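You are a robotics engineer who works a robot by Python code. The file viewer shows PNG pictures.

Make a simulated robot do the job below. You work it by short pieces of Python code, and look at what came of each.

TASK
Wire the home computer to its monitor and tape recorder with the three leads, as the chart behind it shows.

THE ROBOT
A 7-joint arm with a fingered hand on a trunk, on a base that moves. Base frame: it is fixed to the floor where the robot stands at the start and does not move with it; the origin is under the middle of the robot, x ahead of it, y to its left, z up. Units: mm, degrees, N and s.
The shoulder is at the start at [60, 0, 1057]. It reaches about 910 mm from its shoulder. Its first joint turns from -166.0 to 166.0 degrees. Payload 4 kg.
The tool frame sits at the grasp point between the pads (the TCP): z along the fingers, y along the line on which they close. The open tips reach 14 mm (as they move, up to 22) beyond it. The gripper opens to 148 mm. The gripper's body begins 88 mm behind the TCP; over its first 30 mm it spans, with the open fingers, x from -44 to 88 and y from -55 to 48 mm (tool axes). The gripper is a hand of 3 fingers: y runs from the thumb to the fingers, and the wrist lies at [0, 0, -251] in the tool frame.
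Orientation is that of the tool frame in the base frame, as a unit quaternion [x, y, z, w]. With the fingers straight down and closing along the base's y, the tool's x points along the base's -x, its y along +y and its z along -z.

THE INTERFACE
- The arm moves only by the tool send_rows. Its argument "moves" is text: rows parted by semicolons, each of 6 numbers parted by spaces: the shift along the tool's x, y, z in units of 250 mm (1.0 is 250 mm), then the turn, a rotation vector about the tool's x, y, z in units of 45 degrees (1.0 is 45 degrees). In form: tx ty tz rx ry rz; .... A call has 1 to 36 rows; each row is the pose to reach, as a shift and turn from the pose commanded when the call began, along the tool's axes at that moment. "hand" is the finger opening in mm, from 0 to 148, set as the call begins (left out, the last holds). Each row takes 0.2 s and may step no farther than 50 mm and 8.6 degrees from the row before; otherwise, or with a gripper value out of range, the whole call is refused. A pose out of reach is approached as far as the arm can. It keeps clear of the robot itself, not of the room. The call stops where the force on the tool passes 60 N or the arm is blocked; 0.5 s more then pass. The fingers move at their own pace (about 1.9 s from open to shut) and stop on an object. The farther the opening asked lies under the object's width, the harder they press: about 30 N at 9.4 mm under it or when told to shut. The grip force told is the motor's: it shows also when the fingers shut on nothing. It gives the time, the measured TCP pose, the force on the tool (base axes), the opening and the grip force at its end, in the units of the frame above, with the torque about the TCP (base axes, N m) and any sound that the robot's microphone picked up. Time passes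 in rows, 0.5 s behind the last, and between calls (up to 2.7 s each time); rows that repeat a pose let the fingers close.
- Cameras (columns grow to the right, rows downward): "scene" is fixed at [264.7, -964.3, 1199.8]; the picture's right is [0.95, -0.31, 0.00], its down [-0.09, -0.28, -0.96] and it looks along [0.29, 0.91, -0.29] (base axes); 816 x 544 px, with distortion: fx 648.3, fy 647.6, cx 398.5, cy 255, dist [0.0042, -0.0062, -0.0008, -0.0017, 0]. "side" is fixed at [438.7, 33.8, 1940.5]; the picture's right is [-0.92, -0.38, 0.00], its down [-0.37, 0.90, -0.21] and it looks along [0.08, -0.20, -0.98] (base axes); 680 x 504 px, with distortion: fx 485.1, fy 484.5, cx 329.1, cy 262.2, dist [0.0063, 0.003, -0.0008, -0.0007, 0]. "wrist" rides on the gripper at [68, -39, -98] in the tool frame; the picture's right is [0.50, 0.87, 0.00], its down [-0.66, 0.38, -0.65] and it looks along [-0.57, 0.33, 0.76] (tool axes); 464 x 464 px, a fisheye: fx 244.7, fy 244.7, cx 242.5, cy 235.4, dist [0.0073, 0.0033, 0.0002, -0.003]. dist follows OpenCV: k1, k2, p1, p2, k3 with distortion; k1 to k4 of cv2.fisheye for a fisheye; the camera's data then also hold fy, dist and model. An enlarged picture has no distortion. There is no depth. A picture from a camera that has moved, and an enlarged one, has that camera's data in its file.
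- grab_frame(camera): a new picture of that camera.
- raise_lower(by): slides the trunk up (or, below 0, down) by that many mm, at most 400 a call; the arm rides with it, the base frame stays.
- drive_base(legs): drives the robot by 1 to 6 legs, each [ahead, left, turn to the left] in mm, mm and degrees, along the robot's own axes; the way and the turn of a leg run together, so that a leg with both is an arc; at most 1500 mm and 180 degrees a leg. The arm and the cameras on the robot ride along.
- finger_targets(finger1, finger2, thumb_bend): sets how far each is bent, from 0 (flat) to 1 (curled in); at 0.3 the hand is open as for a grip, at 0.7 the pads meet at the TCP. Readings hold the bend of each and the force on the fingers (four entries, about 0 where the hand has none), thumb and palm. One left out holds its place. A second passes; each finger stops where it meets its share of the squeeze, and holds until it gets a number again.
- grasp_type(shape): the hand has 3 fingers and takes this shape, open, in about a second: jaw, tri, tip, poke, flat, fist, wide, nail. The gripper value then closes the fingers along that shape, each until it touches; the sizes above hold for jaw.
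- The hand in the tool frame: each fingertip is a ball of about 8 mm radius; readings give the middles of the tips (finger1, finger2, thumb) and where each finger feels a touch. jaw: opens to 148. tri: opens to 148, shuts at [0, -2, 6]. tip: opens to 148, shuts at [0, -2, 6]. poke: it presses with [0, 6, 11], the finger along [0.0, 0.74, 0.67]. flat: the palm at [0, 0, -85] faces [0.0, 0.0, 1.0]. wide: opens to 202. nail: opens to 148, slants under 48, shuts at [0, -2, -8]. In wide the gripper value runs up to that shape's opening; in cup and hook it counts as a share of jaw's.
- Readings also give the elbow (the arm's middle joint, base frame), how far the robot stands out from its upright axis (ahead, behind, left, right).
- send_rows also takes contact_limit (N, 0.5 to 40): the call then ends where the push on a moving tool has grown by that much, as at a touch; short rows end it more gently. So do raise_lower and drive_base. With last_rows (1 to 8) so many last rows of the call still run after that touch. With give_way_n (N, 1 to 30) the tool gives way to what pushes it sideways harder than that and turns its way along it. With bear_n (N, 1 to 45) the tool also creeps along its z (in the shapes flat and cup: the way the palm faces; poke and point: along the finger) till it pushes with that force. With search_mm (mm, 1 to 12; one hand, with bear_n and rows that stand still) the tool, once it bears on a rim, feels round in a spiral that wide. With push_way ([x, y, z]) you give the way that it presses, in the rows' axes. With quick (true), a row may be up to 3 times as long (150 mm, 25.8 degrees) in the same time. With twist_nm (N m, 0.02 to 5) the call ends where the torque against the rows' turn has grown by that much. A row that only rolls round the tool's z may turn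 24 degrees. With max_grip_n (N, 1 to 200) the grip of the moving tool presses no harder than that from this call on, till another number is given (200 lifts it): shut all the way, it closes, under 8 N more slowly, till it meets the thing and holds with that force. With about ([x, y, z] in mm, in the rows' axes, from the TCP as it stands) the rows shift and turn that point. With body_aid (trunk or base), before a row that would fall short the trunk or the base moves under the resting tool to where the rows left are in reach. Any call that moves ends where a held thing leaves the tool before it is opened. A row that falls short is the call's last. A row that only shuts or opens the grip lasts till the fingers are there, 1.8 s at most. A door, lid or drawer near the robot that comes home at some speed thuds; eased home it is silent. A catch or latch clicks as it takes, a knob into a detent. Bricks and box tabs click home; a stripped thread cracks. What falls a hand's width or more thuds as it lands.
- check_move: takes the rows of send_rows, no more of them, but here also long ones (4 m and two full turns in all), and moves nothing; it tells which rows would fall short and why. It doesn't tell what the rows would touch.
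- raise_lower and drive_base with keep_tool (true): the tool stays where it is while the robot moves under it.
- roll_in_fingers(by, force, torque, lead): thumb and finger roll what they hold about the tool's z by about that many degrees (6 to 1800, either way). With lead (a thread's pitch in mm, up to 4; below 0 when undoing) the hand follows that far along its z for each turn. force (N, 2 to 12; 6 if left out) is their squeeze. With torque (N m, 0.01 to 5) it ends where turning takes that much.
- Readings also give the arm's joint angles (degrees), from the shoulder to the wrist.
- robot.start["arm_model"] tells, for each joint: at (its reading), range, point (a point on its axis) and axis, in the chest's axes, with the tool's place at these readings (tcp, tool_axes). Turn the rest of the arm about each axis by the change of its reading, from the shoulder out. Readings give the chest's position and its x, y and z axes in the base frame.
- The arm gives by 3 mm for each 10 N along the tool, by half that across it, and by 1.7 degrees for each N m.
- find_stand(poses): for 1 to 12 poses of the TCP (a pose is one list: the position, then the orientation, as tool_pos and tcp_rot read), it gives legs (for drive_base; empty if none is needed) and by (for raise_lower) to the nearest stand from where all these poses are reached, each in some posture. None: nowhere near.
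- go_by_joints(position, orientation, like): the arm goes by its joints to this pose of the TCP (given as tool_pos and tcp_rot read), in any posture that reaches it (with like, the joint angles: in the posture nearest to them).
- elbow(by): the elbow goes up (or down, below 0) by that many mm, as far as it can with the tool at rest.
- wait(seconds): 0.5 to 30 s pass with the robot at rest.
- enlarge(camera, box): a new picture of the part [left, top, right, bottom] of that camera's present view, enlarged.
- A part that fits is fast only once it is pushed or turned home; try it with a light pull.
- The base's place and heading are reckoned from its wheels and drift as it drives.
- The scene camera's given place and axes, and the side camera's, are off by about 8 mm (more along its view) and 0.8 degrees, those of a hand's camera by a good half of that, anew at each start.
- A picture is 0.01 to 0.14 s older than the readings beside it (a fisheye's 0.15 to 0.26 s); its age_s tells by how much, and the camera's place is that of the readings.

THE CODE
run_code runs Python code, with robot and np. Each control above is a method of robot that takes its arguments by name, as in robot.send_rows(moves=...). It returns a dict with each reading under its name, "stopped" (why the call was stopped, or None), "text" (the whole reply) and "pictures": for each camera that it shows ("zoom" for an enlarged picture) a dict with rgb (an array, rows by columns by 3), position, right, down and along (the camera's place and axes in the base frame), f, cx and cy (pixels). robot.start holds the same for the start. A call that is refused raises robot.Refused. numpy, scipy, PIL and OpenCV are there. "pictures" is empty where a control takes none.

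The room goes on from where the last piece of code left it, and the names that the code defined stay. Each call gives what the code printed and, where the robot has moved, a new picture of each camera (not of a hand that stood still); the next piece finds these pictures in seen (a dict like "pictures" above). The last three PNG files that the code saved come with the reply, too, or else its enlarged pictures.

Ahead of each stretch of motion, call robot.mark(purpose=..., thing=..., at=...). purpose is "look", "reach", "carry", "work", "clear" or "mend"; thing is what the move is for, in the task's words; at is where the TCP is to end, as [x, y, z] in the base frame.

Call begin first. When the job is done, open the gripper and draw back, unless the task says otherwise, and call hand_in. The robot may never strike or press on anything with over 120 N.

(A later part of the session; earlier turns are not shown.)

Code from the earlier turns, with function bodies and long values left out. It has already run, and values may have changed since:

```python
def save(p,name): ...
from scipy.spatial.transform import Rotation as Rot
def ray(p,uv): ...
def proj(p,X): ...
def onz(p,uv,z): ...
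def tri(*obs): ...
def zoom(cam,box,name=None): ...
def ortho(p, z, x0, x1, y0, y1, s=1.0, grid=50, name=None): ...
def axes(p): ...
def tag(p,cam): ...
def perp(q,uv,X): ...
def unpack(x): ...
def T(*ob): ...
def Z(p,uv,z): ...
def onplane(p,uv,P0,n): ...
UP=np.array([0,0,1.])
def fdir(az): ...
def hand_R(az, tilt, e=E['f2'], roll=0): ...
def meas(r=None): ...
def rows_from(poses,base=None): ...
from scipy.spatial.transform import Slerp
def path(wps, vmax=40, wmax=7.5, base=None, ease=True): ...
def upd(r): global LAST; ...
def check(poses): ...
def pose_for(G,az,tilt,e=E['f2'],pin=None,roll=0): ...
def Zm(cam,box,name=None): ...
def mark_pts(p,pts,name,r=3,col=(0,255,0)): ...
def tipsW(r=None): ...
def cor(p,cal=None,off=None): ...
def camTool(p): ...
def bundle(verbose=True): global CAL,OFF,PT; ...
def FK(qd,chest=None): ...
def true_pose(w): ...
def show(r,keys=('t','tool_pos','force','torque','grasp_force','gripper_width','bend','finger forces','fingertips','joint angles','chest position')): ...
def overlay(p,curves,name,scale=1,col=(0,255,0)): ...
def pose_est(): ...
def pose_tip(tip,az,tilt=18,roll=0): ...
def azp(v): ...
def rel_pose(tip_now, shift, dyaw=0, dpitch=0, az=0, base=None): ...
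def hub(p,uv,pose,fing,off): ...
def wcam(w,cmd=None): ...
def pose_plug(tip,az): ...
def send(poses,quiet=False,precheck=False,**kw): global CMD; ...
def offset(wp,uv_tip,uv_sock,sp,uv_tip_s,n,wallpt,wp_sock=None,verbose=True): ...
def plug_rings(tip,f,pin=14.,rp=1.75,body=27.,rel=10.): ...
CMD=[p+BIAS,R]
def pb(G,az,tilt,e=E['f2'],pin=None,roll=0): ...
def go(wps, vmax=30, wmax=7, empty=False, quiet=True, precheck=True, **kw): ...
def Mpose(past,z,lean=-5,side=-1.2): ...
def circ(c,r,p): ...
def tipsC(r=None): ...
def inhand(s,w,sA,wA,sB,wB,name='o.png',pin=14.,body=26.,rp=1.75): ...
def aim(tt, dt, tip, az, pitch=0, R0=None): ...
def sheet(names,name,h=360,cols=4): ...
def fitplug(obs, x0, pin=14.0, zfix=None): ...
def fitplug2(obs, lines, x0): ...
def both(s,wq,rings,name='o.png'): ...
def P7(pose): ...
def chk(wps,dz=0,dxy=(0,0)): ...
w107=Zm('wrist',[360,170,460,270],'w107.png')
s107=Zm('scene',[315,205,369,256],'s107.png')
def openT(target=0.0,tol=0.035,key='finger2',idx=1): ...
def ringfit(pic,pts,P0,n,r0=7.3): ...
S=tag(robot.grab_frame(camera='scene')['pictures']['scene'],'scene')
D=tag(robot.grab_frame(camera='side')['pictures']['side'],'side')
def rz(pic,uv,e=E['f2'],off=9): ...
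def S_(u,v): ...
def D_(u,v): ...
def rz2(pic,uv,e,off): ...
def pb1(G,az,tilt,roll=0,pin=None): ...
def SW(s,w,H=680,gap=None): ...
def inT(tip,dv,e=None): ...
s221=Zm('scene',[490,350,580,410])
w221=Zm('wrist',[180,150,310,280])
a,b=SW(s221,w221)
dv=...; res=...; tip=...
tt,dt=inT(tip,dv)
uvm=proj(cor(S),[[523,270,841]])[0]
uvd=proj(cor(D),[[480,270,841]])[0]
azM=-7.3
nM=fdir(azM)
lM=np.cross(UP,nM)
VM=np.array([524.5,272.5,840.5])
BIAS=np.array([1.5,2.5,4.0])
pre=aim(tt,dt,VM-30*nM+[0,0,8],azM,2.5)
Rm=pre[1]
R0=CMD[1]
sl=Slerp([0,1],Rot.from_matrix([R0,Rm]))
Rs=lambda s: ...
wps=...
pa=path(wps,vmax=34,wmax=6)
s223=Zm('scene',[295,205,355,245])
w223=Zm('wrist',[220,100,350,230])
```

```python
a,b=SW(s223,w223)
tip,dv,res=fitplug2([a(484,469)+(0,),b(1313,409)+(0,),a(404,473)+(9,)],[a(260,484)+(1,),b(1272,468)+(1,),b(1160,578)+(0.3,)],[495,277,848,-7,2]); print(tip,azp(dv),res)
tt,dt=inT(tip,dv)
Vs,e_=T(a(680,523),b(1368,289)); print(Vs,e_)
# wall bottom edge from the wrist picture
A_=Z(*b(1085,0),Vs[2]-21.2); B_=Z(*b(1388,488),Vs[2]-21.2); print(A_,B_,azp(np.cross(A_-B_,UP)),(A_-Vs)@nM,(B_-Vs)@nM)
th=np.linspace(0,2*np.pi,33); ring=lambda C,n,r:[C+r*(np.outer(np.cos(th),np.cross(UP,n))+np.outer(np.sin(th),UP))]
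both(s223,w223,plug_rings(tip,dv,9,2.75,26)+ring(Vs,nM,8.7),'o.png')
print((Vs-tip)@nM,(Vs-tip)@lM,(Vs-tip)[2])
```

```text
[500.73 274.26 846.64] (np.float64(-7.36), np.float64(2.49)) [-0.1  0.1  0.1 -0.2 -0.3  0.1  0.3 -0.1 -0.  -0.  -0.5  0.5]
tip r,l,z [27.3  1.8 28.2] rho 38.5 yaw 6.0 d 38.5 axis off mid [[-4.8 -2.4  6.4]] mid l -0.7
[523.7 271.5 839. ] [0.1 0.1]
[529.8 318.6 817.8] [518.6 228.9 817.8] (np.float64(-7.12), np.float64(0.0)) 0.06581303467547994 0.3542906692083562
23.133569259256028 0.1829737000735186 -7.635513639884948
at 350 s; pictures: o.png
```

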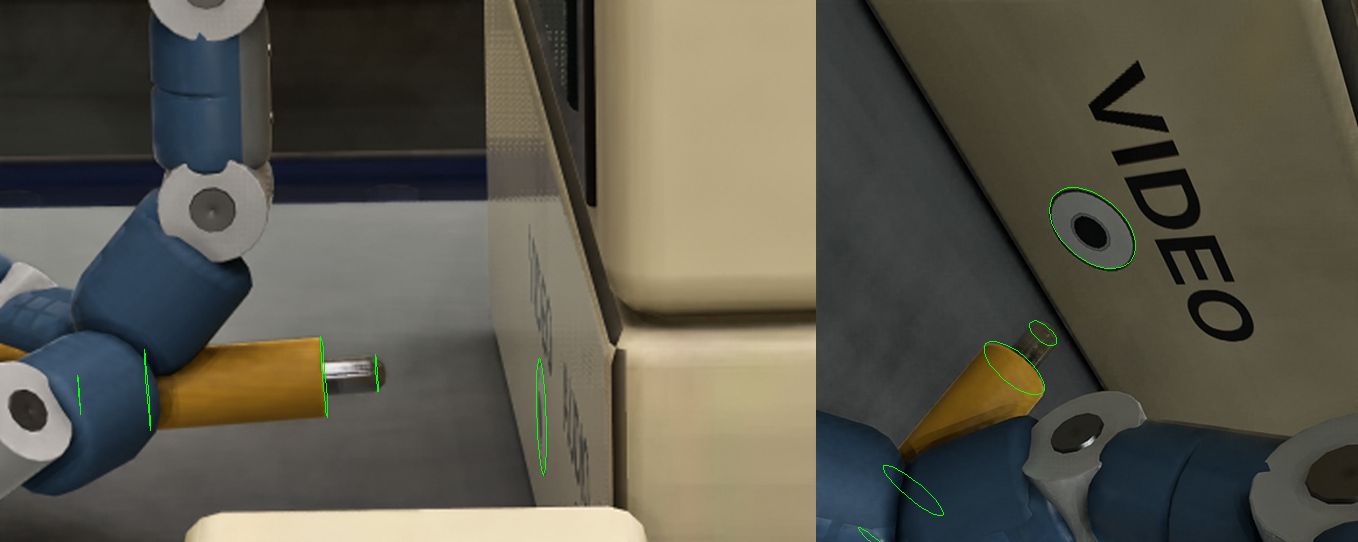

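```python
BIAS=CMD[0]-meas()[0]; azM=-7.2; nM=fdir(azM); lM=np.cross(UP,nM); VM=Vs.copy()
tg=aim(tt,dt,VM-2.5*nM,azM,1.0); w1=aim(tt,dt,VM-12*nM+[0,0,1.5],azM,1.3)
robot.mark(purpose='carry',thing='yellow plug to monitor VIDEO',at=[round(v) for v in tg[0]-BIAS])
r=send(path([w1,tg],vmax=7,wmax=3)); print(CMD[0]-meas()[0])
s224=Zm('scene',[305,215,350,245]); w224=Zm('wrist',[245,130,325,210]); sheet(['s224','w224'],'a.png',h=680,cols=2)
p,R=meas(); both(s224,w224,plug_rings(p+R@tt,R@dt,9,2.75,26)+ring(VM,nM,8.7)+ring(VM,nM,2.9),'o.png')
```

```text
t 351.1 | tool_pos [483.0, 276.6, 843.9] | force [-0.7, 0.1, 0.0] | torque [0.01, 0.01, -0.01] | grasp_force 8.6 | gripper_width 2.2 | bend [0.76, 0.73, 0.63] | finger forces [0.0, 8.3, 0.1, 0.0, 6.9, 0.0] | fingertips [[4.8, 2.9, -10.5], [-8.6, 6.1, -7.1], [-0.7, -9.8, -8.2]] | joint angles [-25.0, 58.5, 50.4, 96.9, 86.5, -74.1, 9.6] | chest position [19.9, -112.0, 1060.2]
    touch: [-, [-4.4, 0.7, -3.0], [-1.9, -5.1, -3.6]]
   meas-cmd [ 0.11 -4.13 -3.78] [ 0.16 -0.31 -0.21]
[-0.11  4.13  3.78]
at 351 s; pictures: scene, wrist, side, a.png, o.png
```

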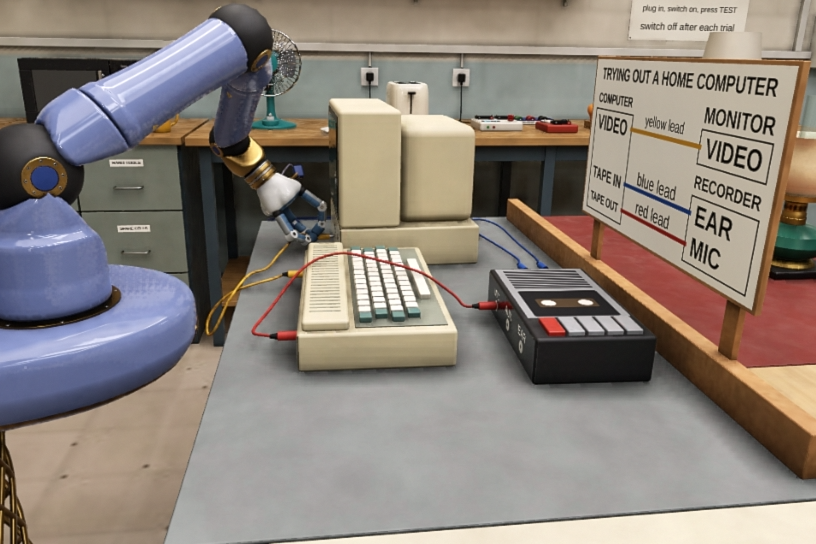

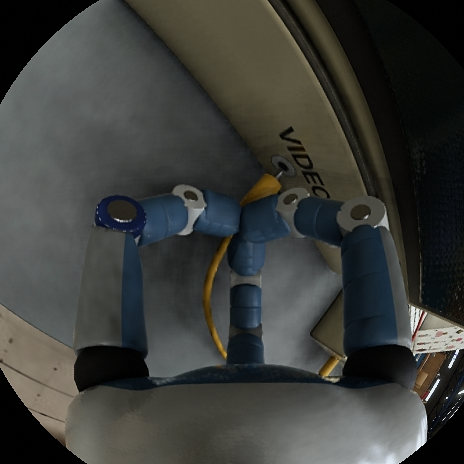

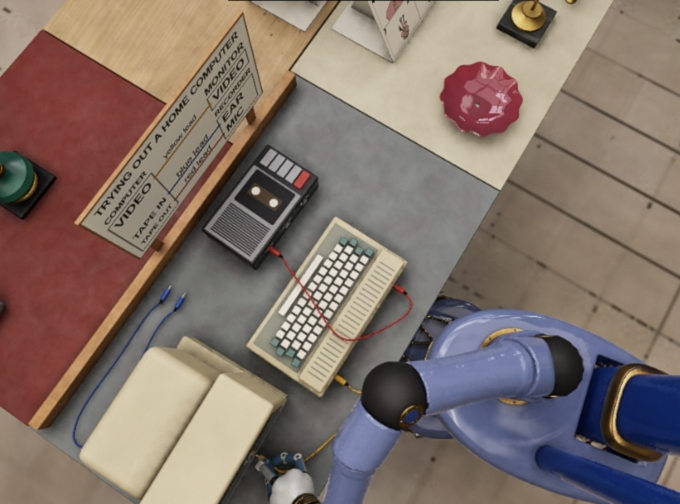

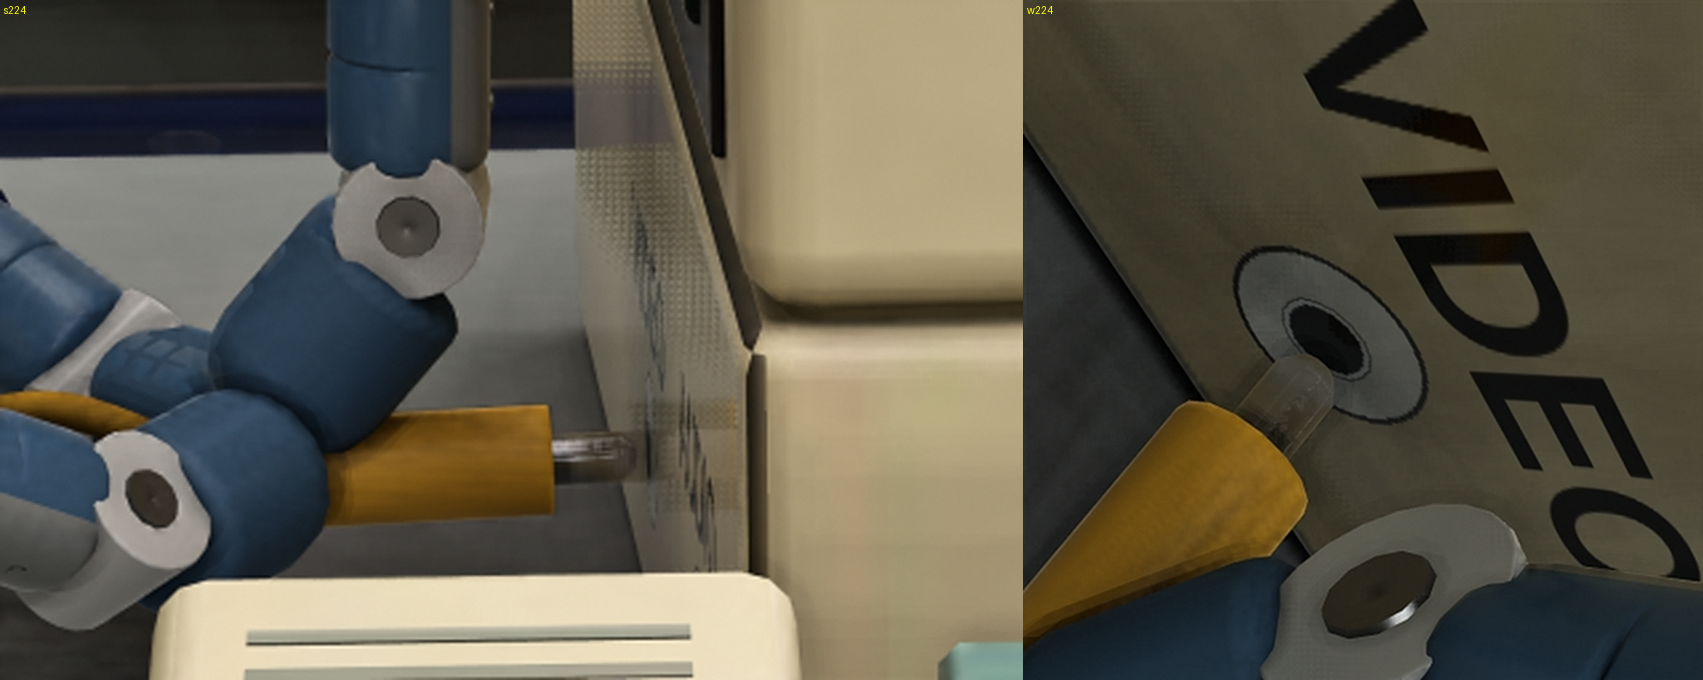

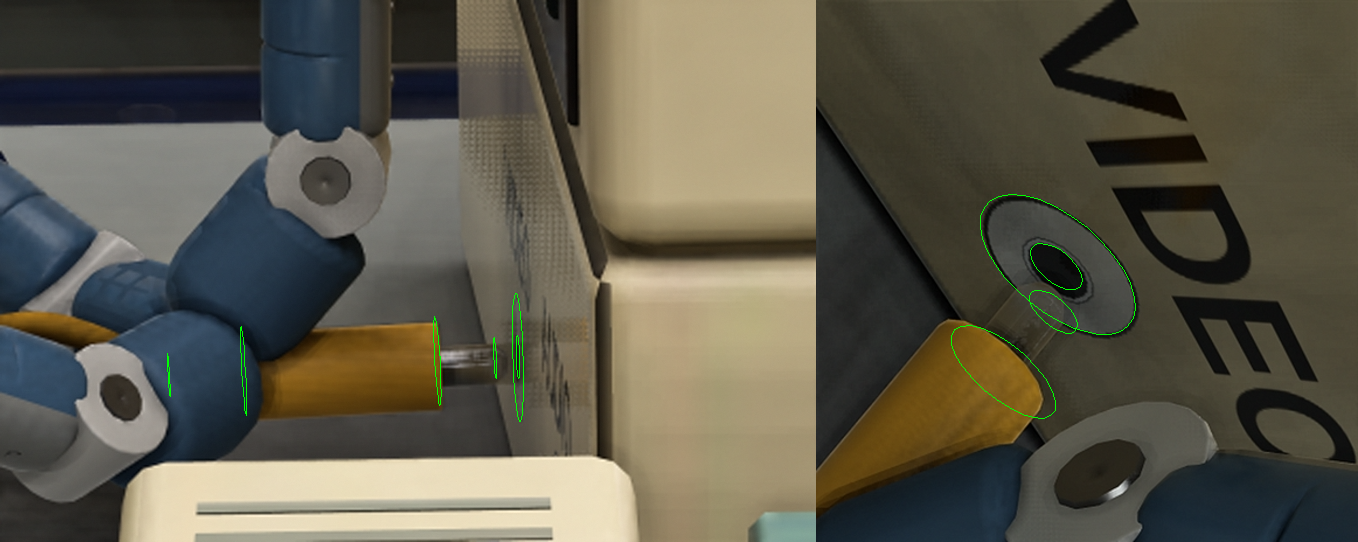

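```python
a,b=SW(s224,w224)
tip,dv,res=fitplug2([a(637,456)+(0,),b(1316,362)+(0,),a(551,460)+(9,)],[a(400,467)+(1,),b(1243,452)+(1,),b(1283,410)+(1,),b(1130,590)+(0.2,)],[521,271,839,-7,2]); print(tip,azp(dv),res)
Vs,e_=T(a(651,448),b(1329,336)); print(Vs,e_)
print((Vs-tip)@nM,(Vs-tip)@lM,(Vs-tip)[2])
both(s224,w224,plug_rings(tip,dv,9,2.75,26)+ring(Vs,nM,8.7)+ring(Vs,nM,2.9),'o.png')
```

```text
[521.94 270.39 838.59] (np.float64(-7.25), np.float64(0.95)) [-0.1  0.   0.  -0.1 -0.1  0.   0.2 -0.   0.   0.   0.1 -0.2  0. ]
[523.8 271.2 839.1] [0. 0.]
1.7427518509398428 1.034840138810406 0.5053089153716428
at 351 s; pictures: o.png
```

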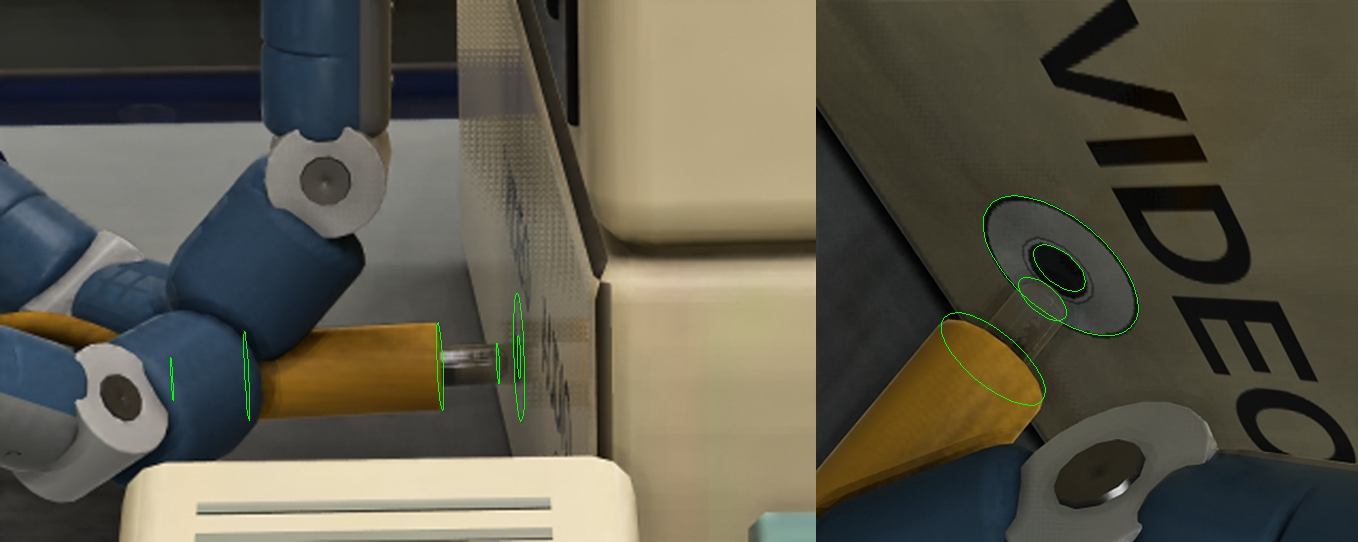

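```python
robot.mark(purpose='work',thing='yellow plug into monitor VIDEO',at=[492,277,844])
p0,R0=CMD[0].copy(),CMD[1].copy(); q=p0+1.2*lM+[0,0,0.6]
r=send([(q,R0),(q+0.5*nM,R0)]+[(q+s*nM,R0) for s in np.arange(1.7,9.5,1.2)],contact_limit=4); print((CMD[0]-q)@nM)
s225=Zm('scene',[305,215,350,245]); w225=Zm('wrist',[245,130,325,210]); sheet(['s225','w225'],'a.png',h=680,cols=2)
```

```text
t 353.5 | tool_pos [488.9, 277.5, 843.5] | force [0.6, -0.5, -0.2] | torque [-0.02, 0.0, -0.01] | grasp_force 7.9 | gripper_width 2.0 | bend [0.76, 0.73, 0.63] | finger forces [8.4, 8.5, 0.0, 0.1, 7.2, 0.0] | fingertips [[4.8, 2.9, -10.5], [-8.6, 6.1, -7.1], [-0.7, -9.8, -8.2]] | joint angles [-24.9, 58.6, 50.1, 96.1, 86.6, -73.8, 8.9] | chest position [20.0, -112.1, 1060.2]
    touch: [[0.7, 1.1, -5.4], [-4.1, 2.2, -3.5], [-1.9, -4.4, -3.0]]
    stopped in row 9: the force on the tool changed by as much as was asked; the commanded pose now lies on the row's line, as far along as the tool got
   meas-cmd [-0.25 -3.65 -4.78] [ 0.16 -0.31 -0.21]
6.163929950407645
at 353 s; pictures: scene, wrist, side, a.png
```

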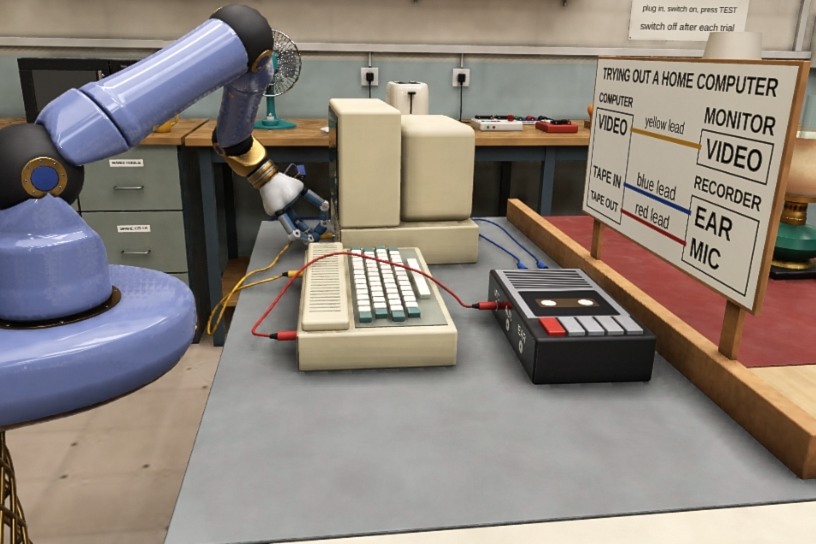

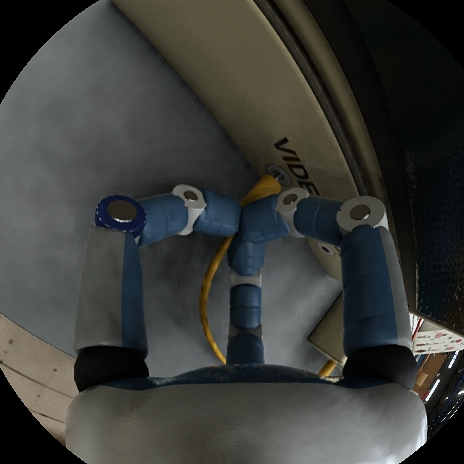

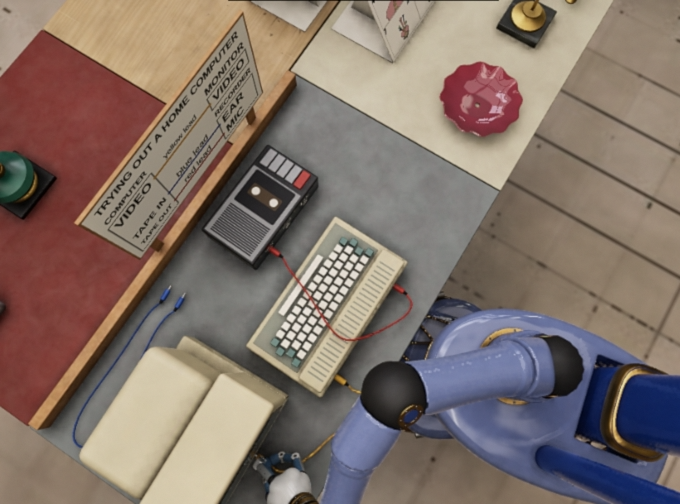

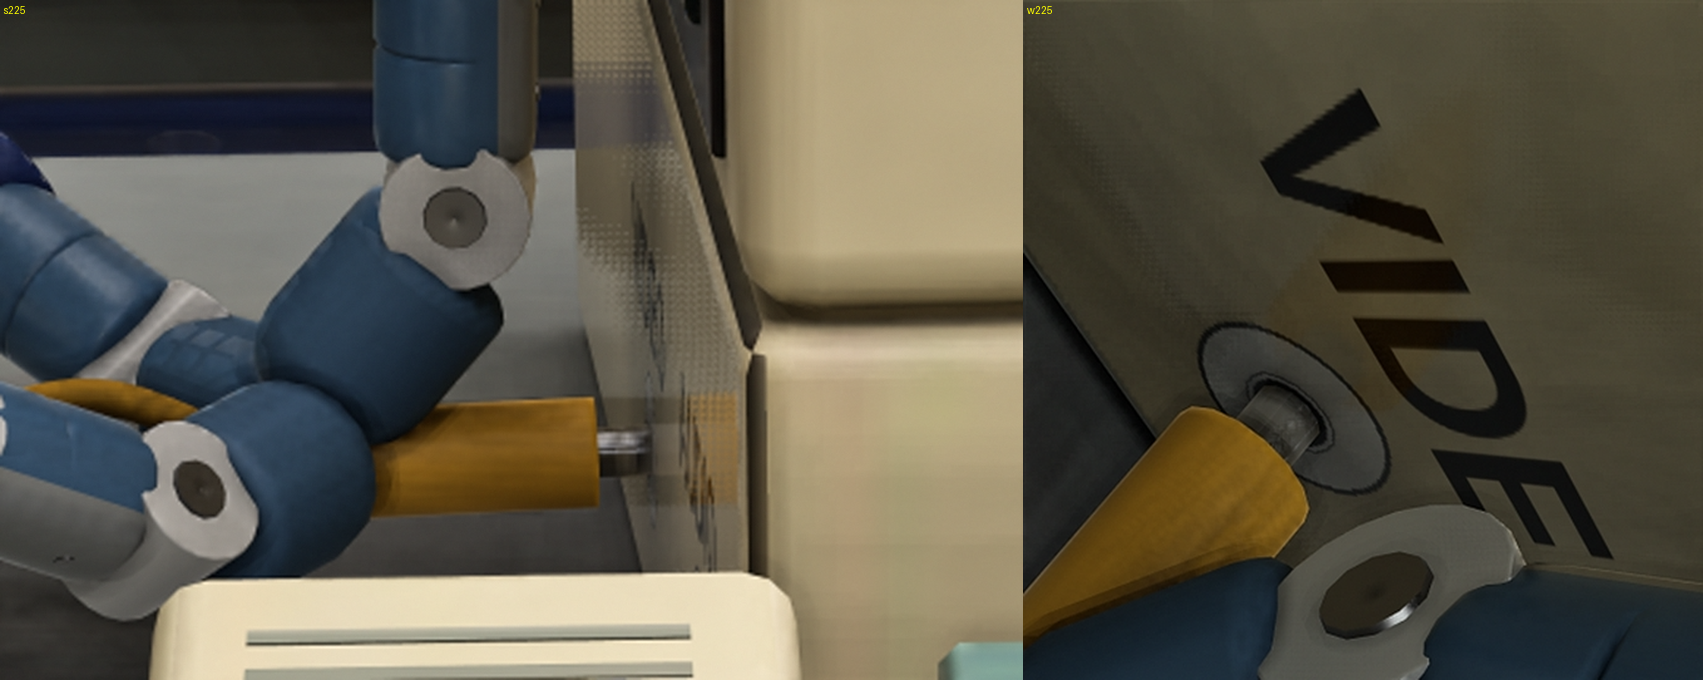

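```python
p0,R0=CMD[0].copy(),CMD[1].copy()
r=send([(p0+s*nM+[0,0,0.04*s],R0) for s in np.arange(1.5,10.6,1.5)],contact_limit=16); print((CMD[0]-p0)@nM)
s226=Zm('scene',[305,215,350,245]); w226=Zm('wrist',[235,140,315,220]); sheet(['s226','w226'],'a.png',h=680,cols=2)
```

```text
t 355.4 | tool_pos [494.3, 279.1, 845.3] | force [-8.0, 0.7, 0.6] | torque [-0.03, 0.0, 0.01] | grasp_force 8.7 | gripper_width 2.3 | bend [0.76, 0.73, 0.62] | finger forces [0.1, 11.1, 0.0, 0.1, 9.3, 0.1] | fingertips [[5.2, 1.6, -11.6], [-7.2, 5.6, -6.7], [-0.7, -9.8, -8.2]] | joint angles [-24.6, 58.8, 50.0, 95.2, 86.7, -73.3, 7.6] | chest position [17.8, -111.2, 1058.6]
    touch: [-, [-6.1, 1.7, -2.0], [-0.5, -5.5, -2.9]]
   meas-cmd [-5.27 -0.74 -3.4 ] [ 0.17 -0.05  0.01]
10.499999999999986
at 355 s; pictures: scene, wrist, side, a.png
```

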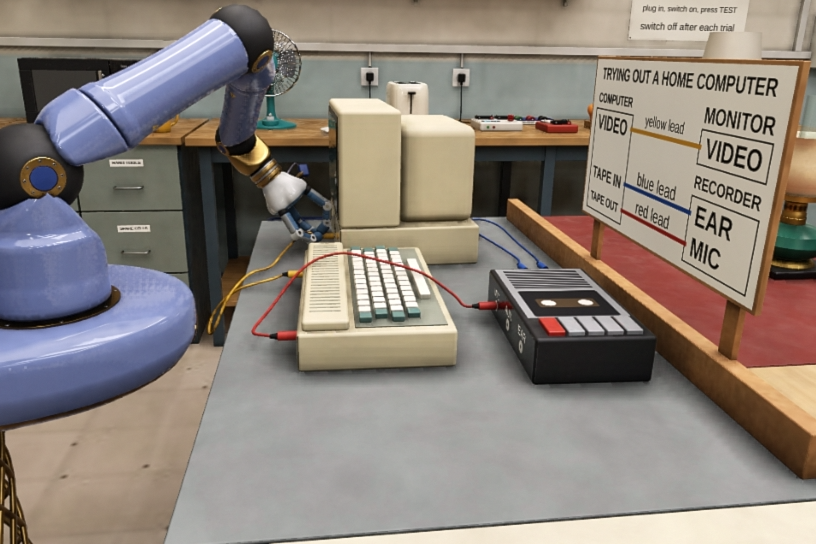

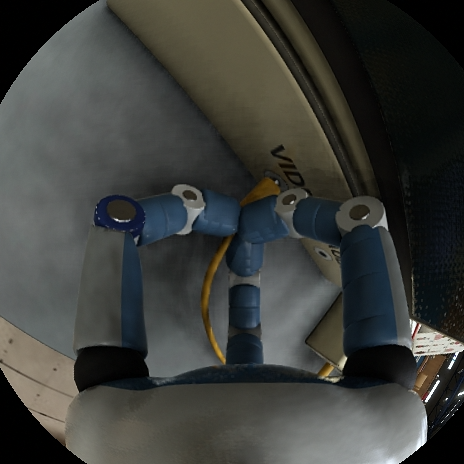

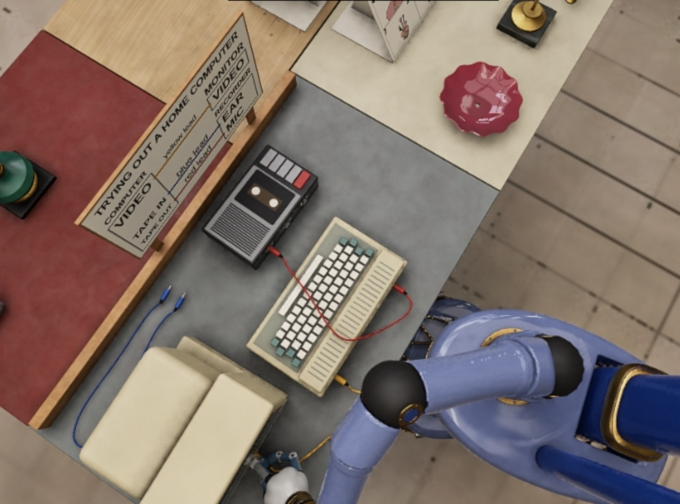

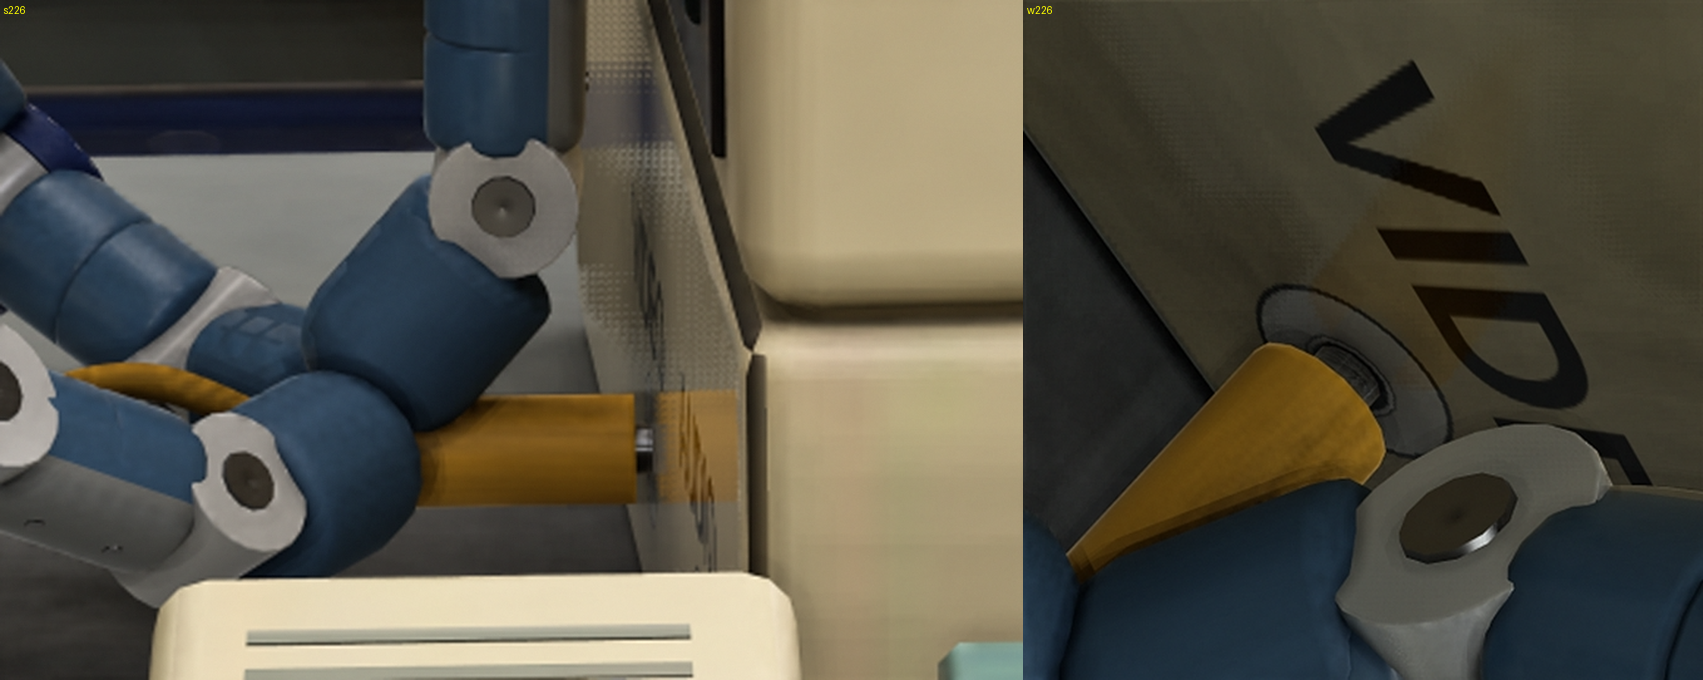

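```python
p0,R0=CMD[0].copy(),CMD[1].copy()
r=send([(p0+s*nM-0.15*s*lM-[0,0,0.1*s],R0) for s in np.arange(1.3,5.3,1.3)],contact_limit=9); print((CMD[0]-p0)@nM)
s227=Zm('scene',[305,215,350,245]); w227=Zm('wrist',[235,140,315,220]); sheet(['s227','w227'],'a.png',h=680,cols=2)
```

```text
t 356.4 | tool_pos [496.3, 277.7, 845.7] | force [-15.4, 1.4, 0.6] | torque [-0.04, 0.0, 0.03] | grasp_force 7.7 | gripper_width 2.9 | bend [0.76, 0.73, 0.62] | finger forces [7.7, 12.6, 0.0, 0.1, 12.7, 0.0] | fingertips [[4.4, 3.0, -11.5], [-8.5, 5.3, -7.2], [0.0, -10.6, -8.2]] | joint angles [-24.2, 58.8, 50.0, 94.9, 87.0, -72.9, 7.0] | chest position [18.1, -112.2, 1058.9]
    touch: [[-0.9, -0.5, -4.9], [-5.6, 1.5, -2.0], [-0.3, -5.8, -1.7]]
    heard: snap
   meas-cmd [-8.33 -0.71 -2.48] [0.27 0.11 0.01]
5.199999999999975
at 356 s; pictures: scene, wrist, side, a.png
```

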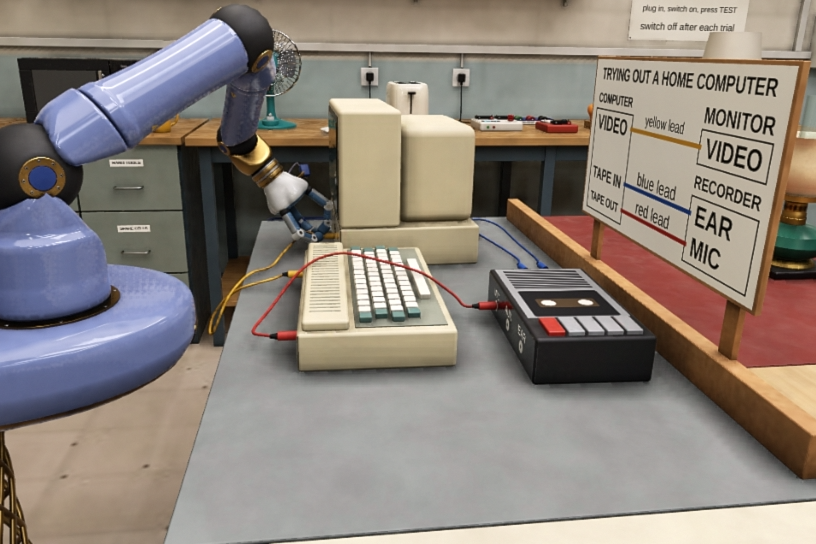

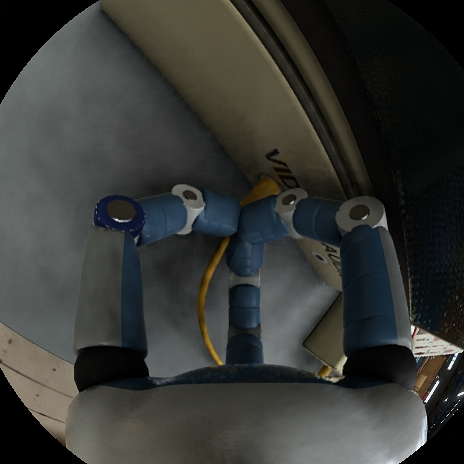

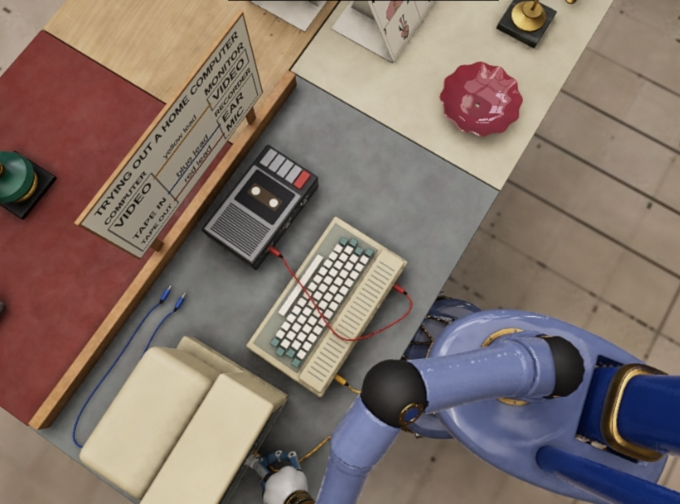

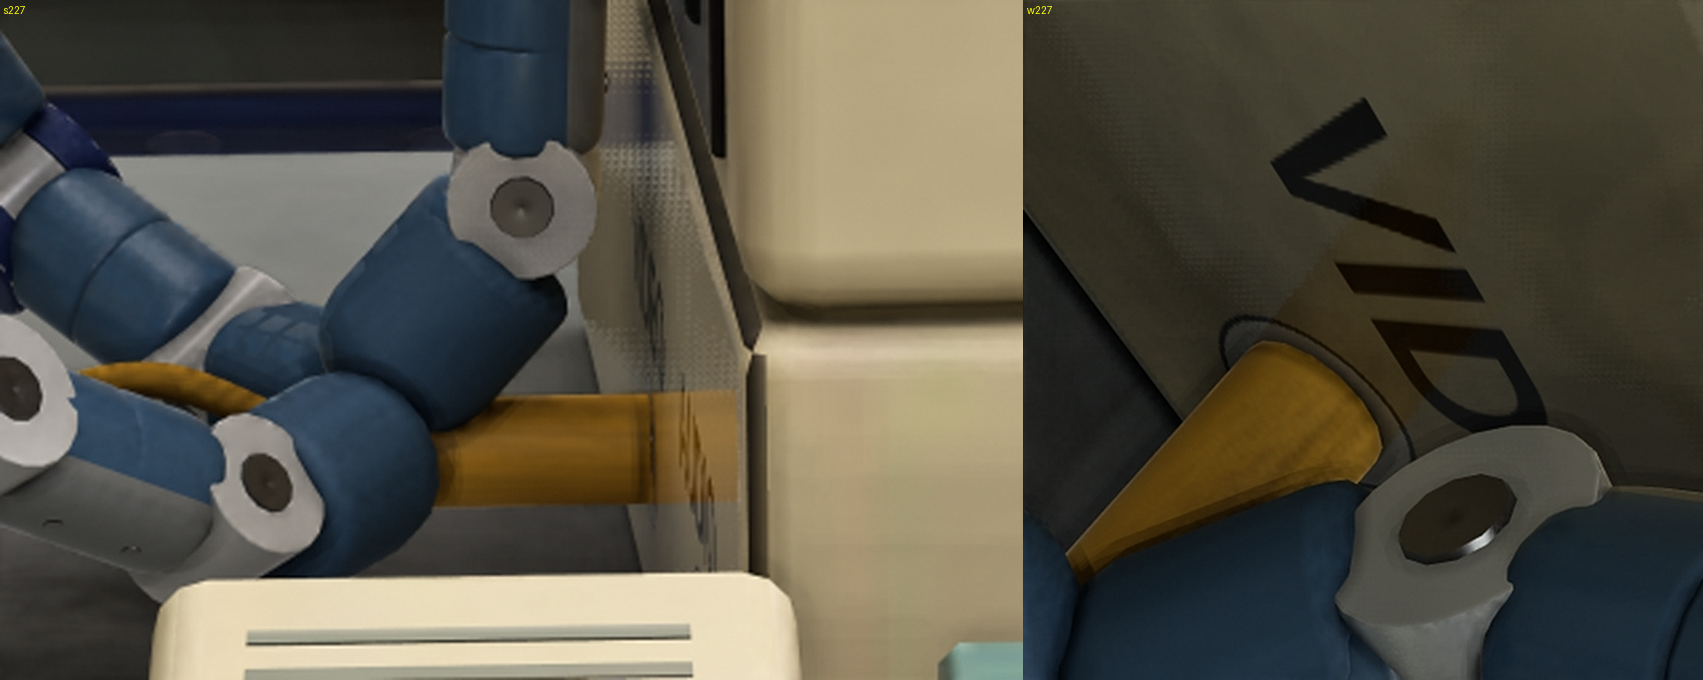

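```python
p0,R0=CMD[0].copy(),CMD[1].copy(); pm=meas()[0]
q=pm+np.array([0.0,3.4,3.8])-3.0*nM
robot.mark(purpose='work',thing='yellow plug in monitor VIDEO (light pull)',at=[round(v) for v in pm-1*nM])
r=send(path([(q,R0)],vmax=3,ease=False))
s228=Zm('scene',[305,215,350,245]); w228=Zm('wrist',[235,140,315,220]); sheet(['s228','w228'],'a.png',h=680,cols=2)
```

```text
t 357.5 | tool_pos [494.4, 276.2, 847.2] | force [3.3, 0.1, -1.2] | torque [0.01, 0.0, -0.02] | grasp_force 8.0 | gripper_width 2.2 | bend [0.76, 0.73, 0.62] | finger forces [0.0, 8.6, 0.0, 0.1, 7.3, 0.0] | fingertips [[5.2, 3.4, -11.1], [-8.1, 6.1, -7.2], [0.0, -10.5, -8.4]] | joint angles [-24.6, 58.5, 50.0, 95.4, 87.1, -73.4, 7.9] | chest position [18.6, -111.2, 1058.4]
    touch: [-, [-4.0, 1.6, -4.0], [-1.0, -5.1, -3.5]]
   meas-cmd [ 1.08 -5.28 -2.3 ] [ 0.31  0.03 -0.45]
at 357 s; pictures: scene, wrist, side, a.png
```

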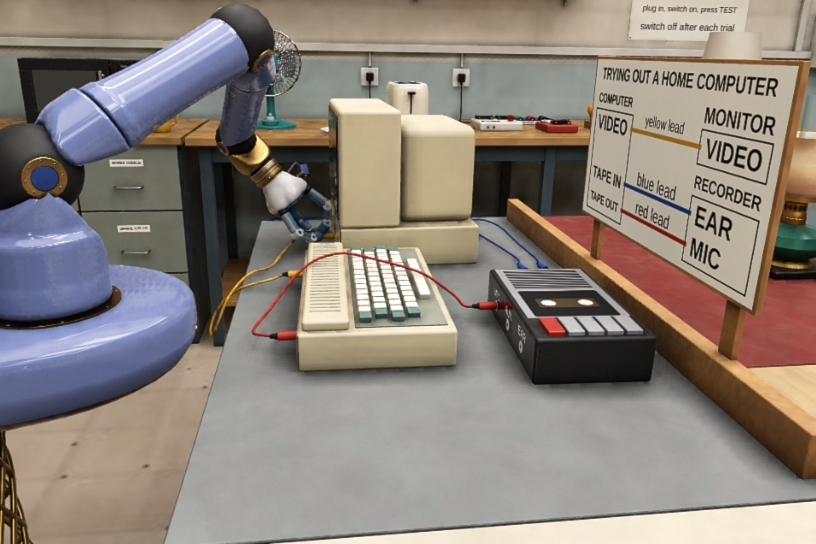

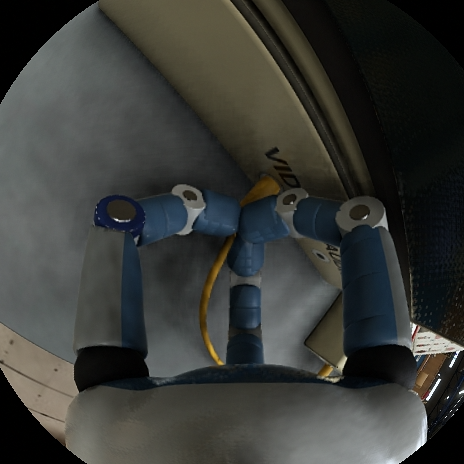

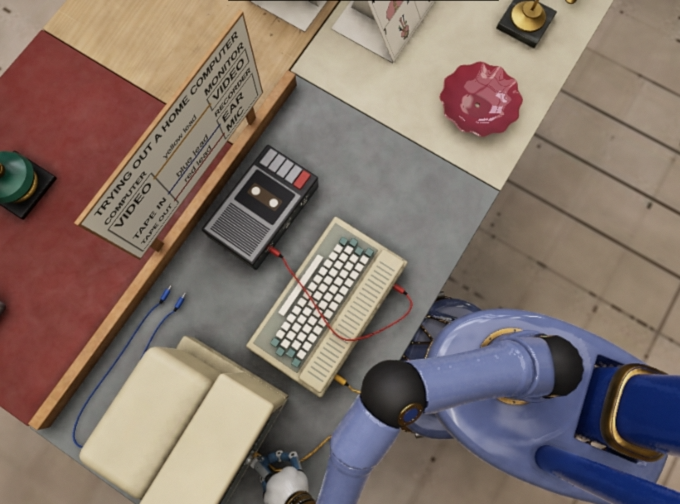

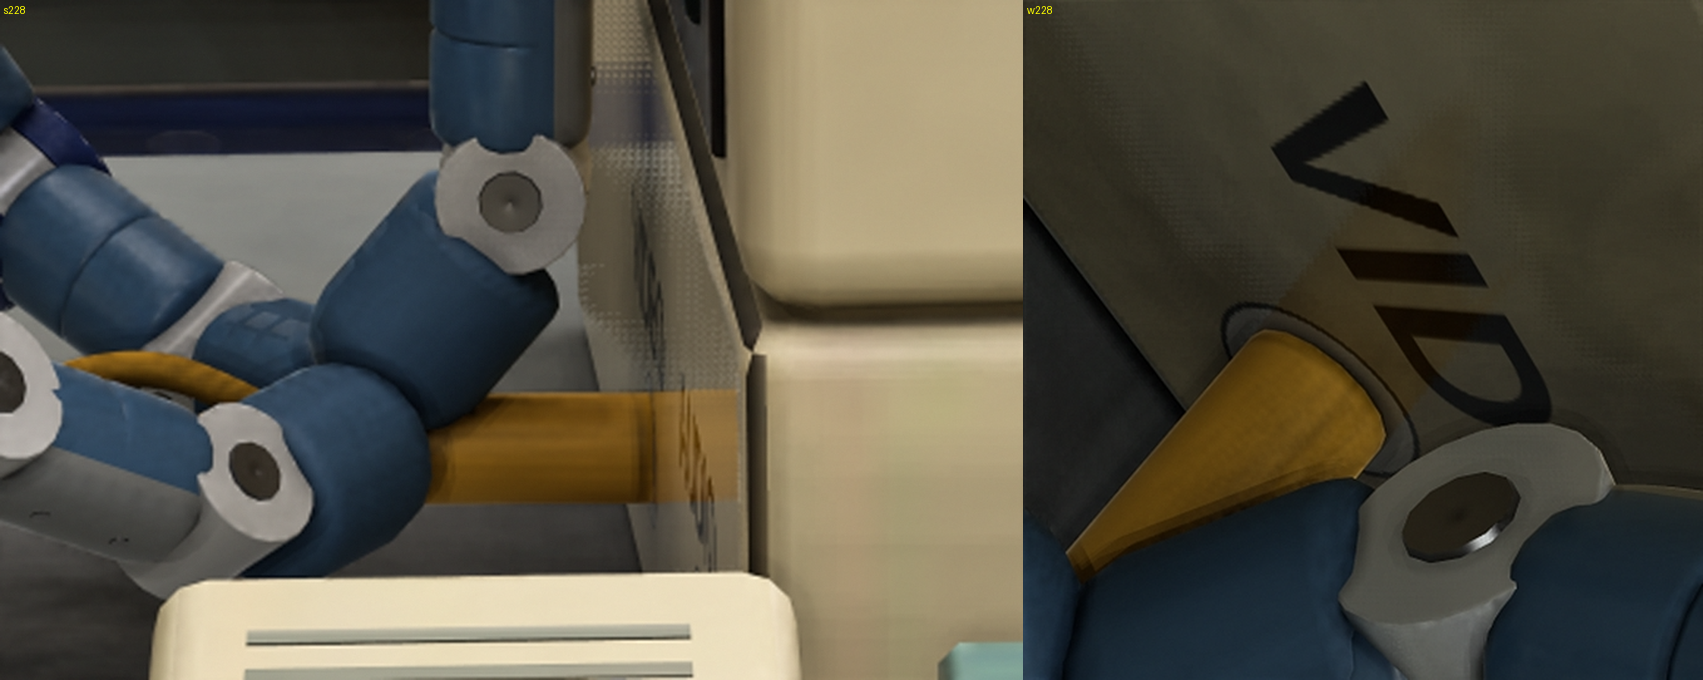

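```python
s229=Zm('scene',[470,210,590,290]); d229=Zm('side',[120,260,220,334]); sheet(['s229','d229'],'a.png',h=680,cols=2)
d230=Zm('side',[20,240,300,504]); sheet(['d230'],'b.png',h=900,cols=1)
```

```text
at 357 s; pictures: a.png, b.png
```

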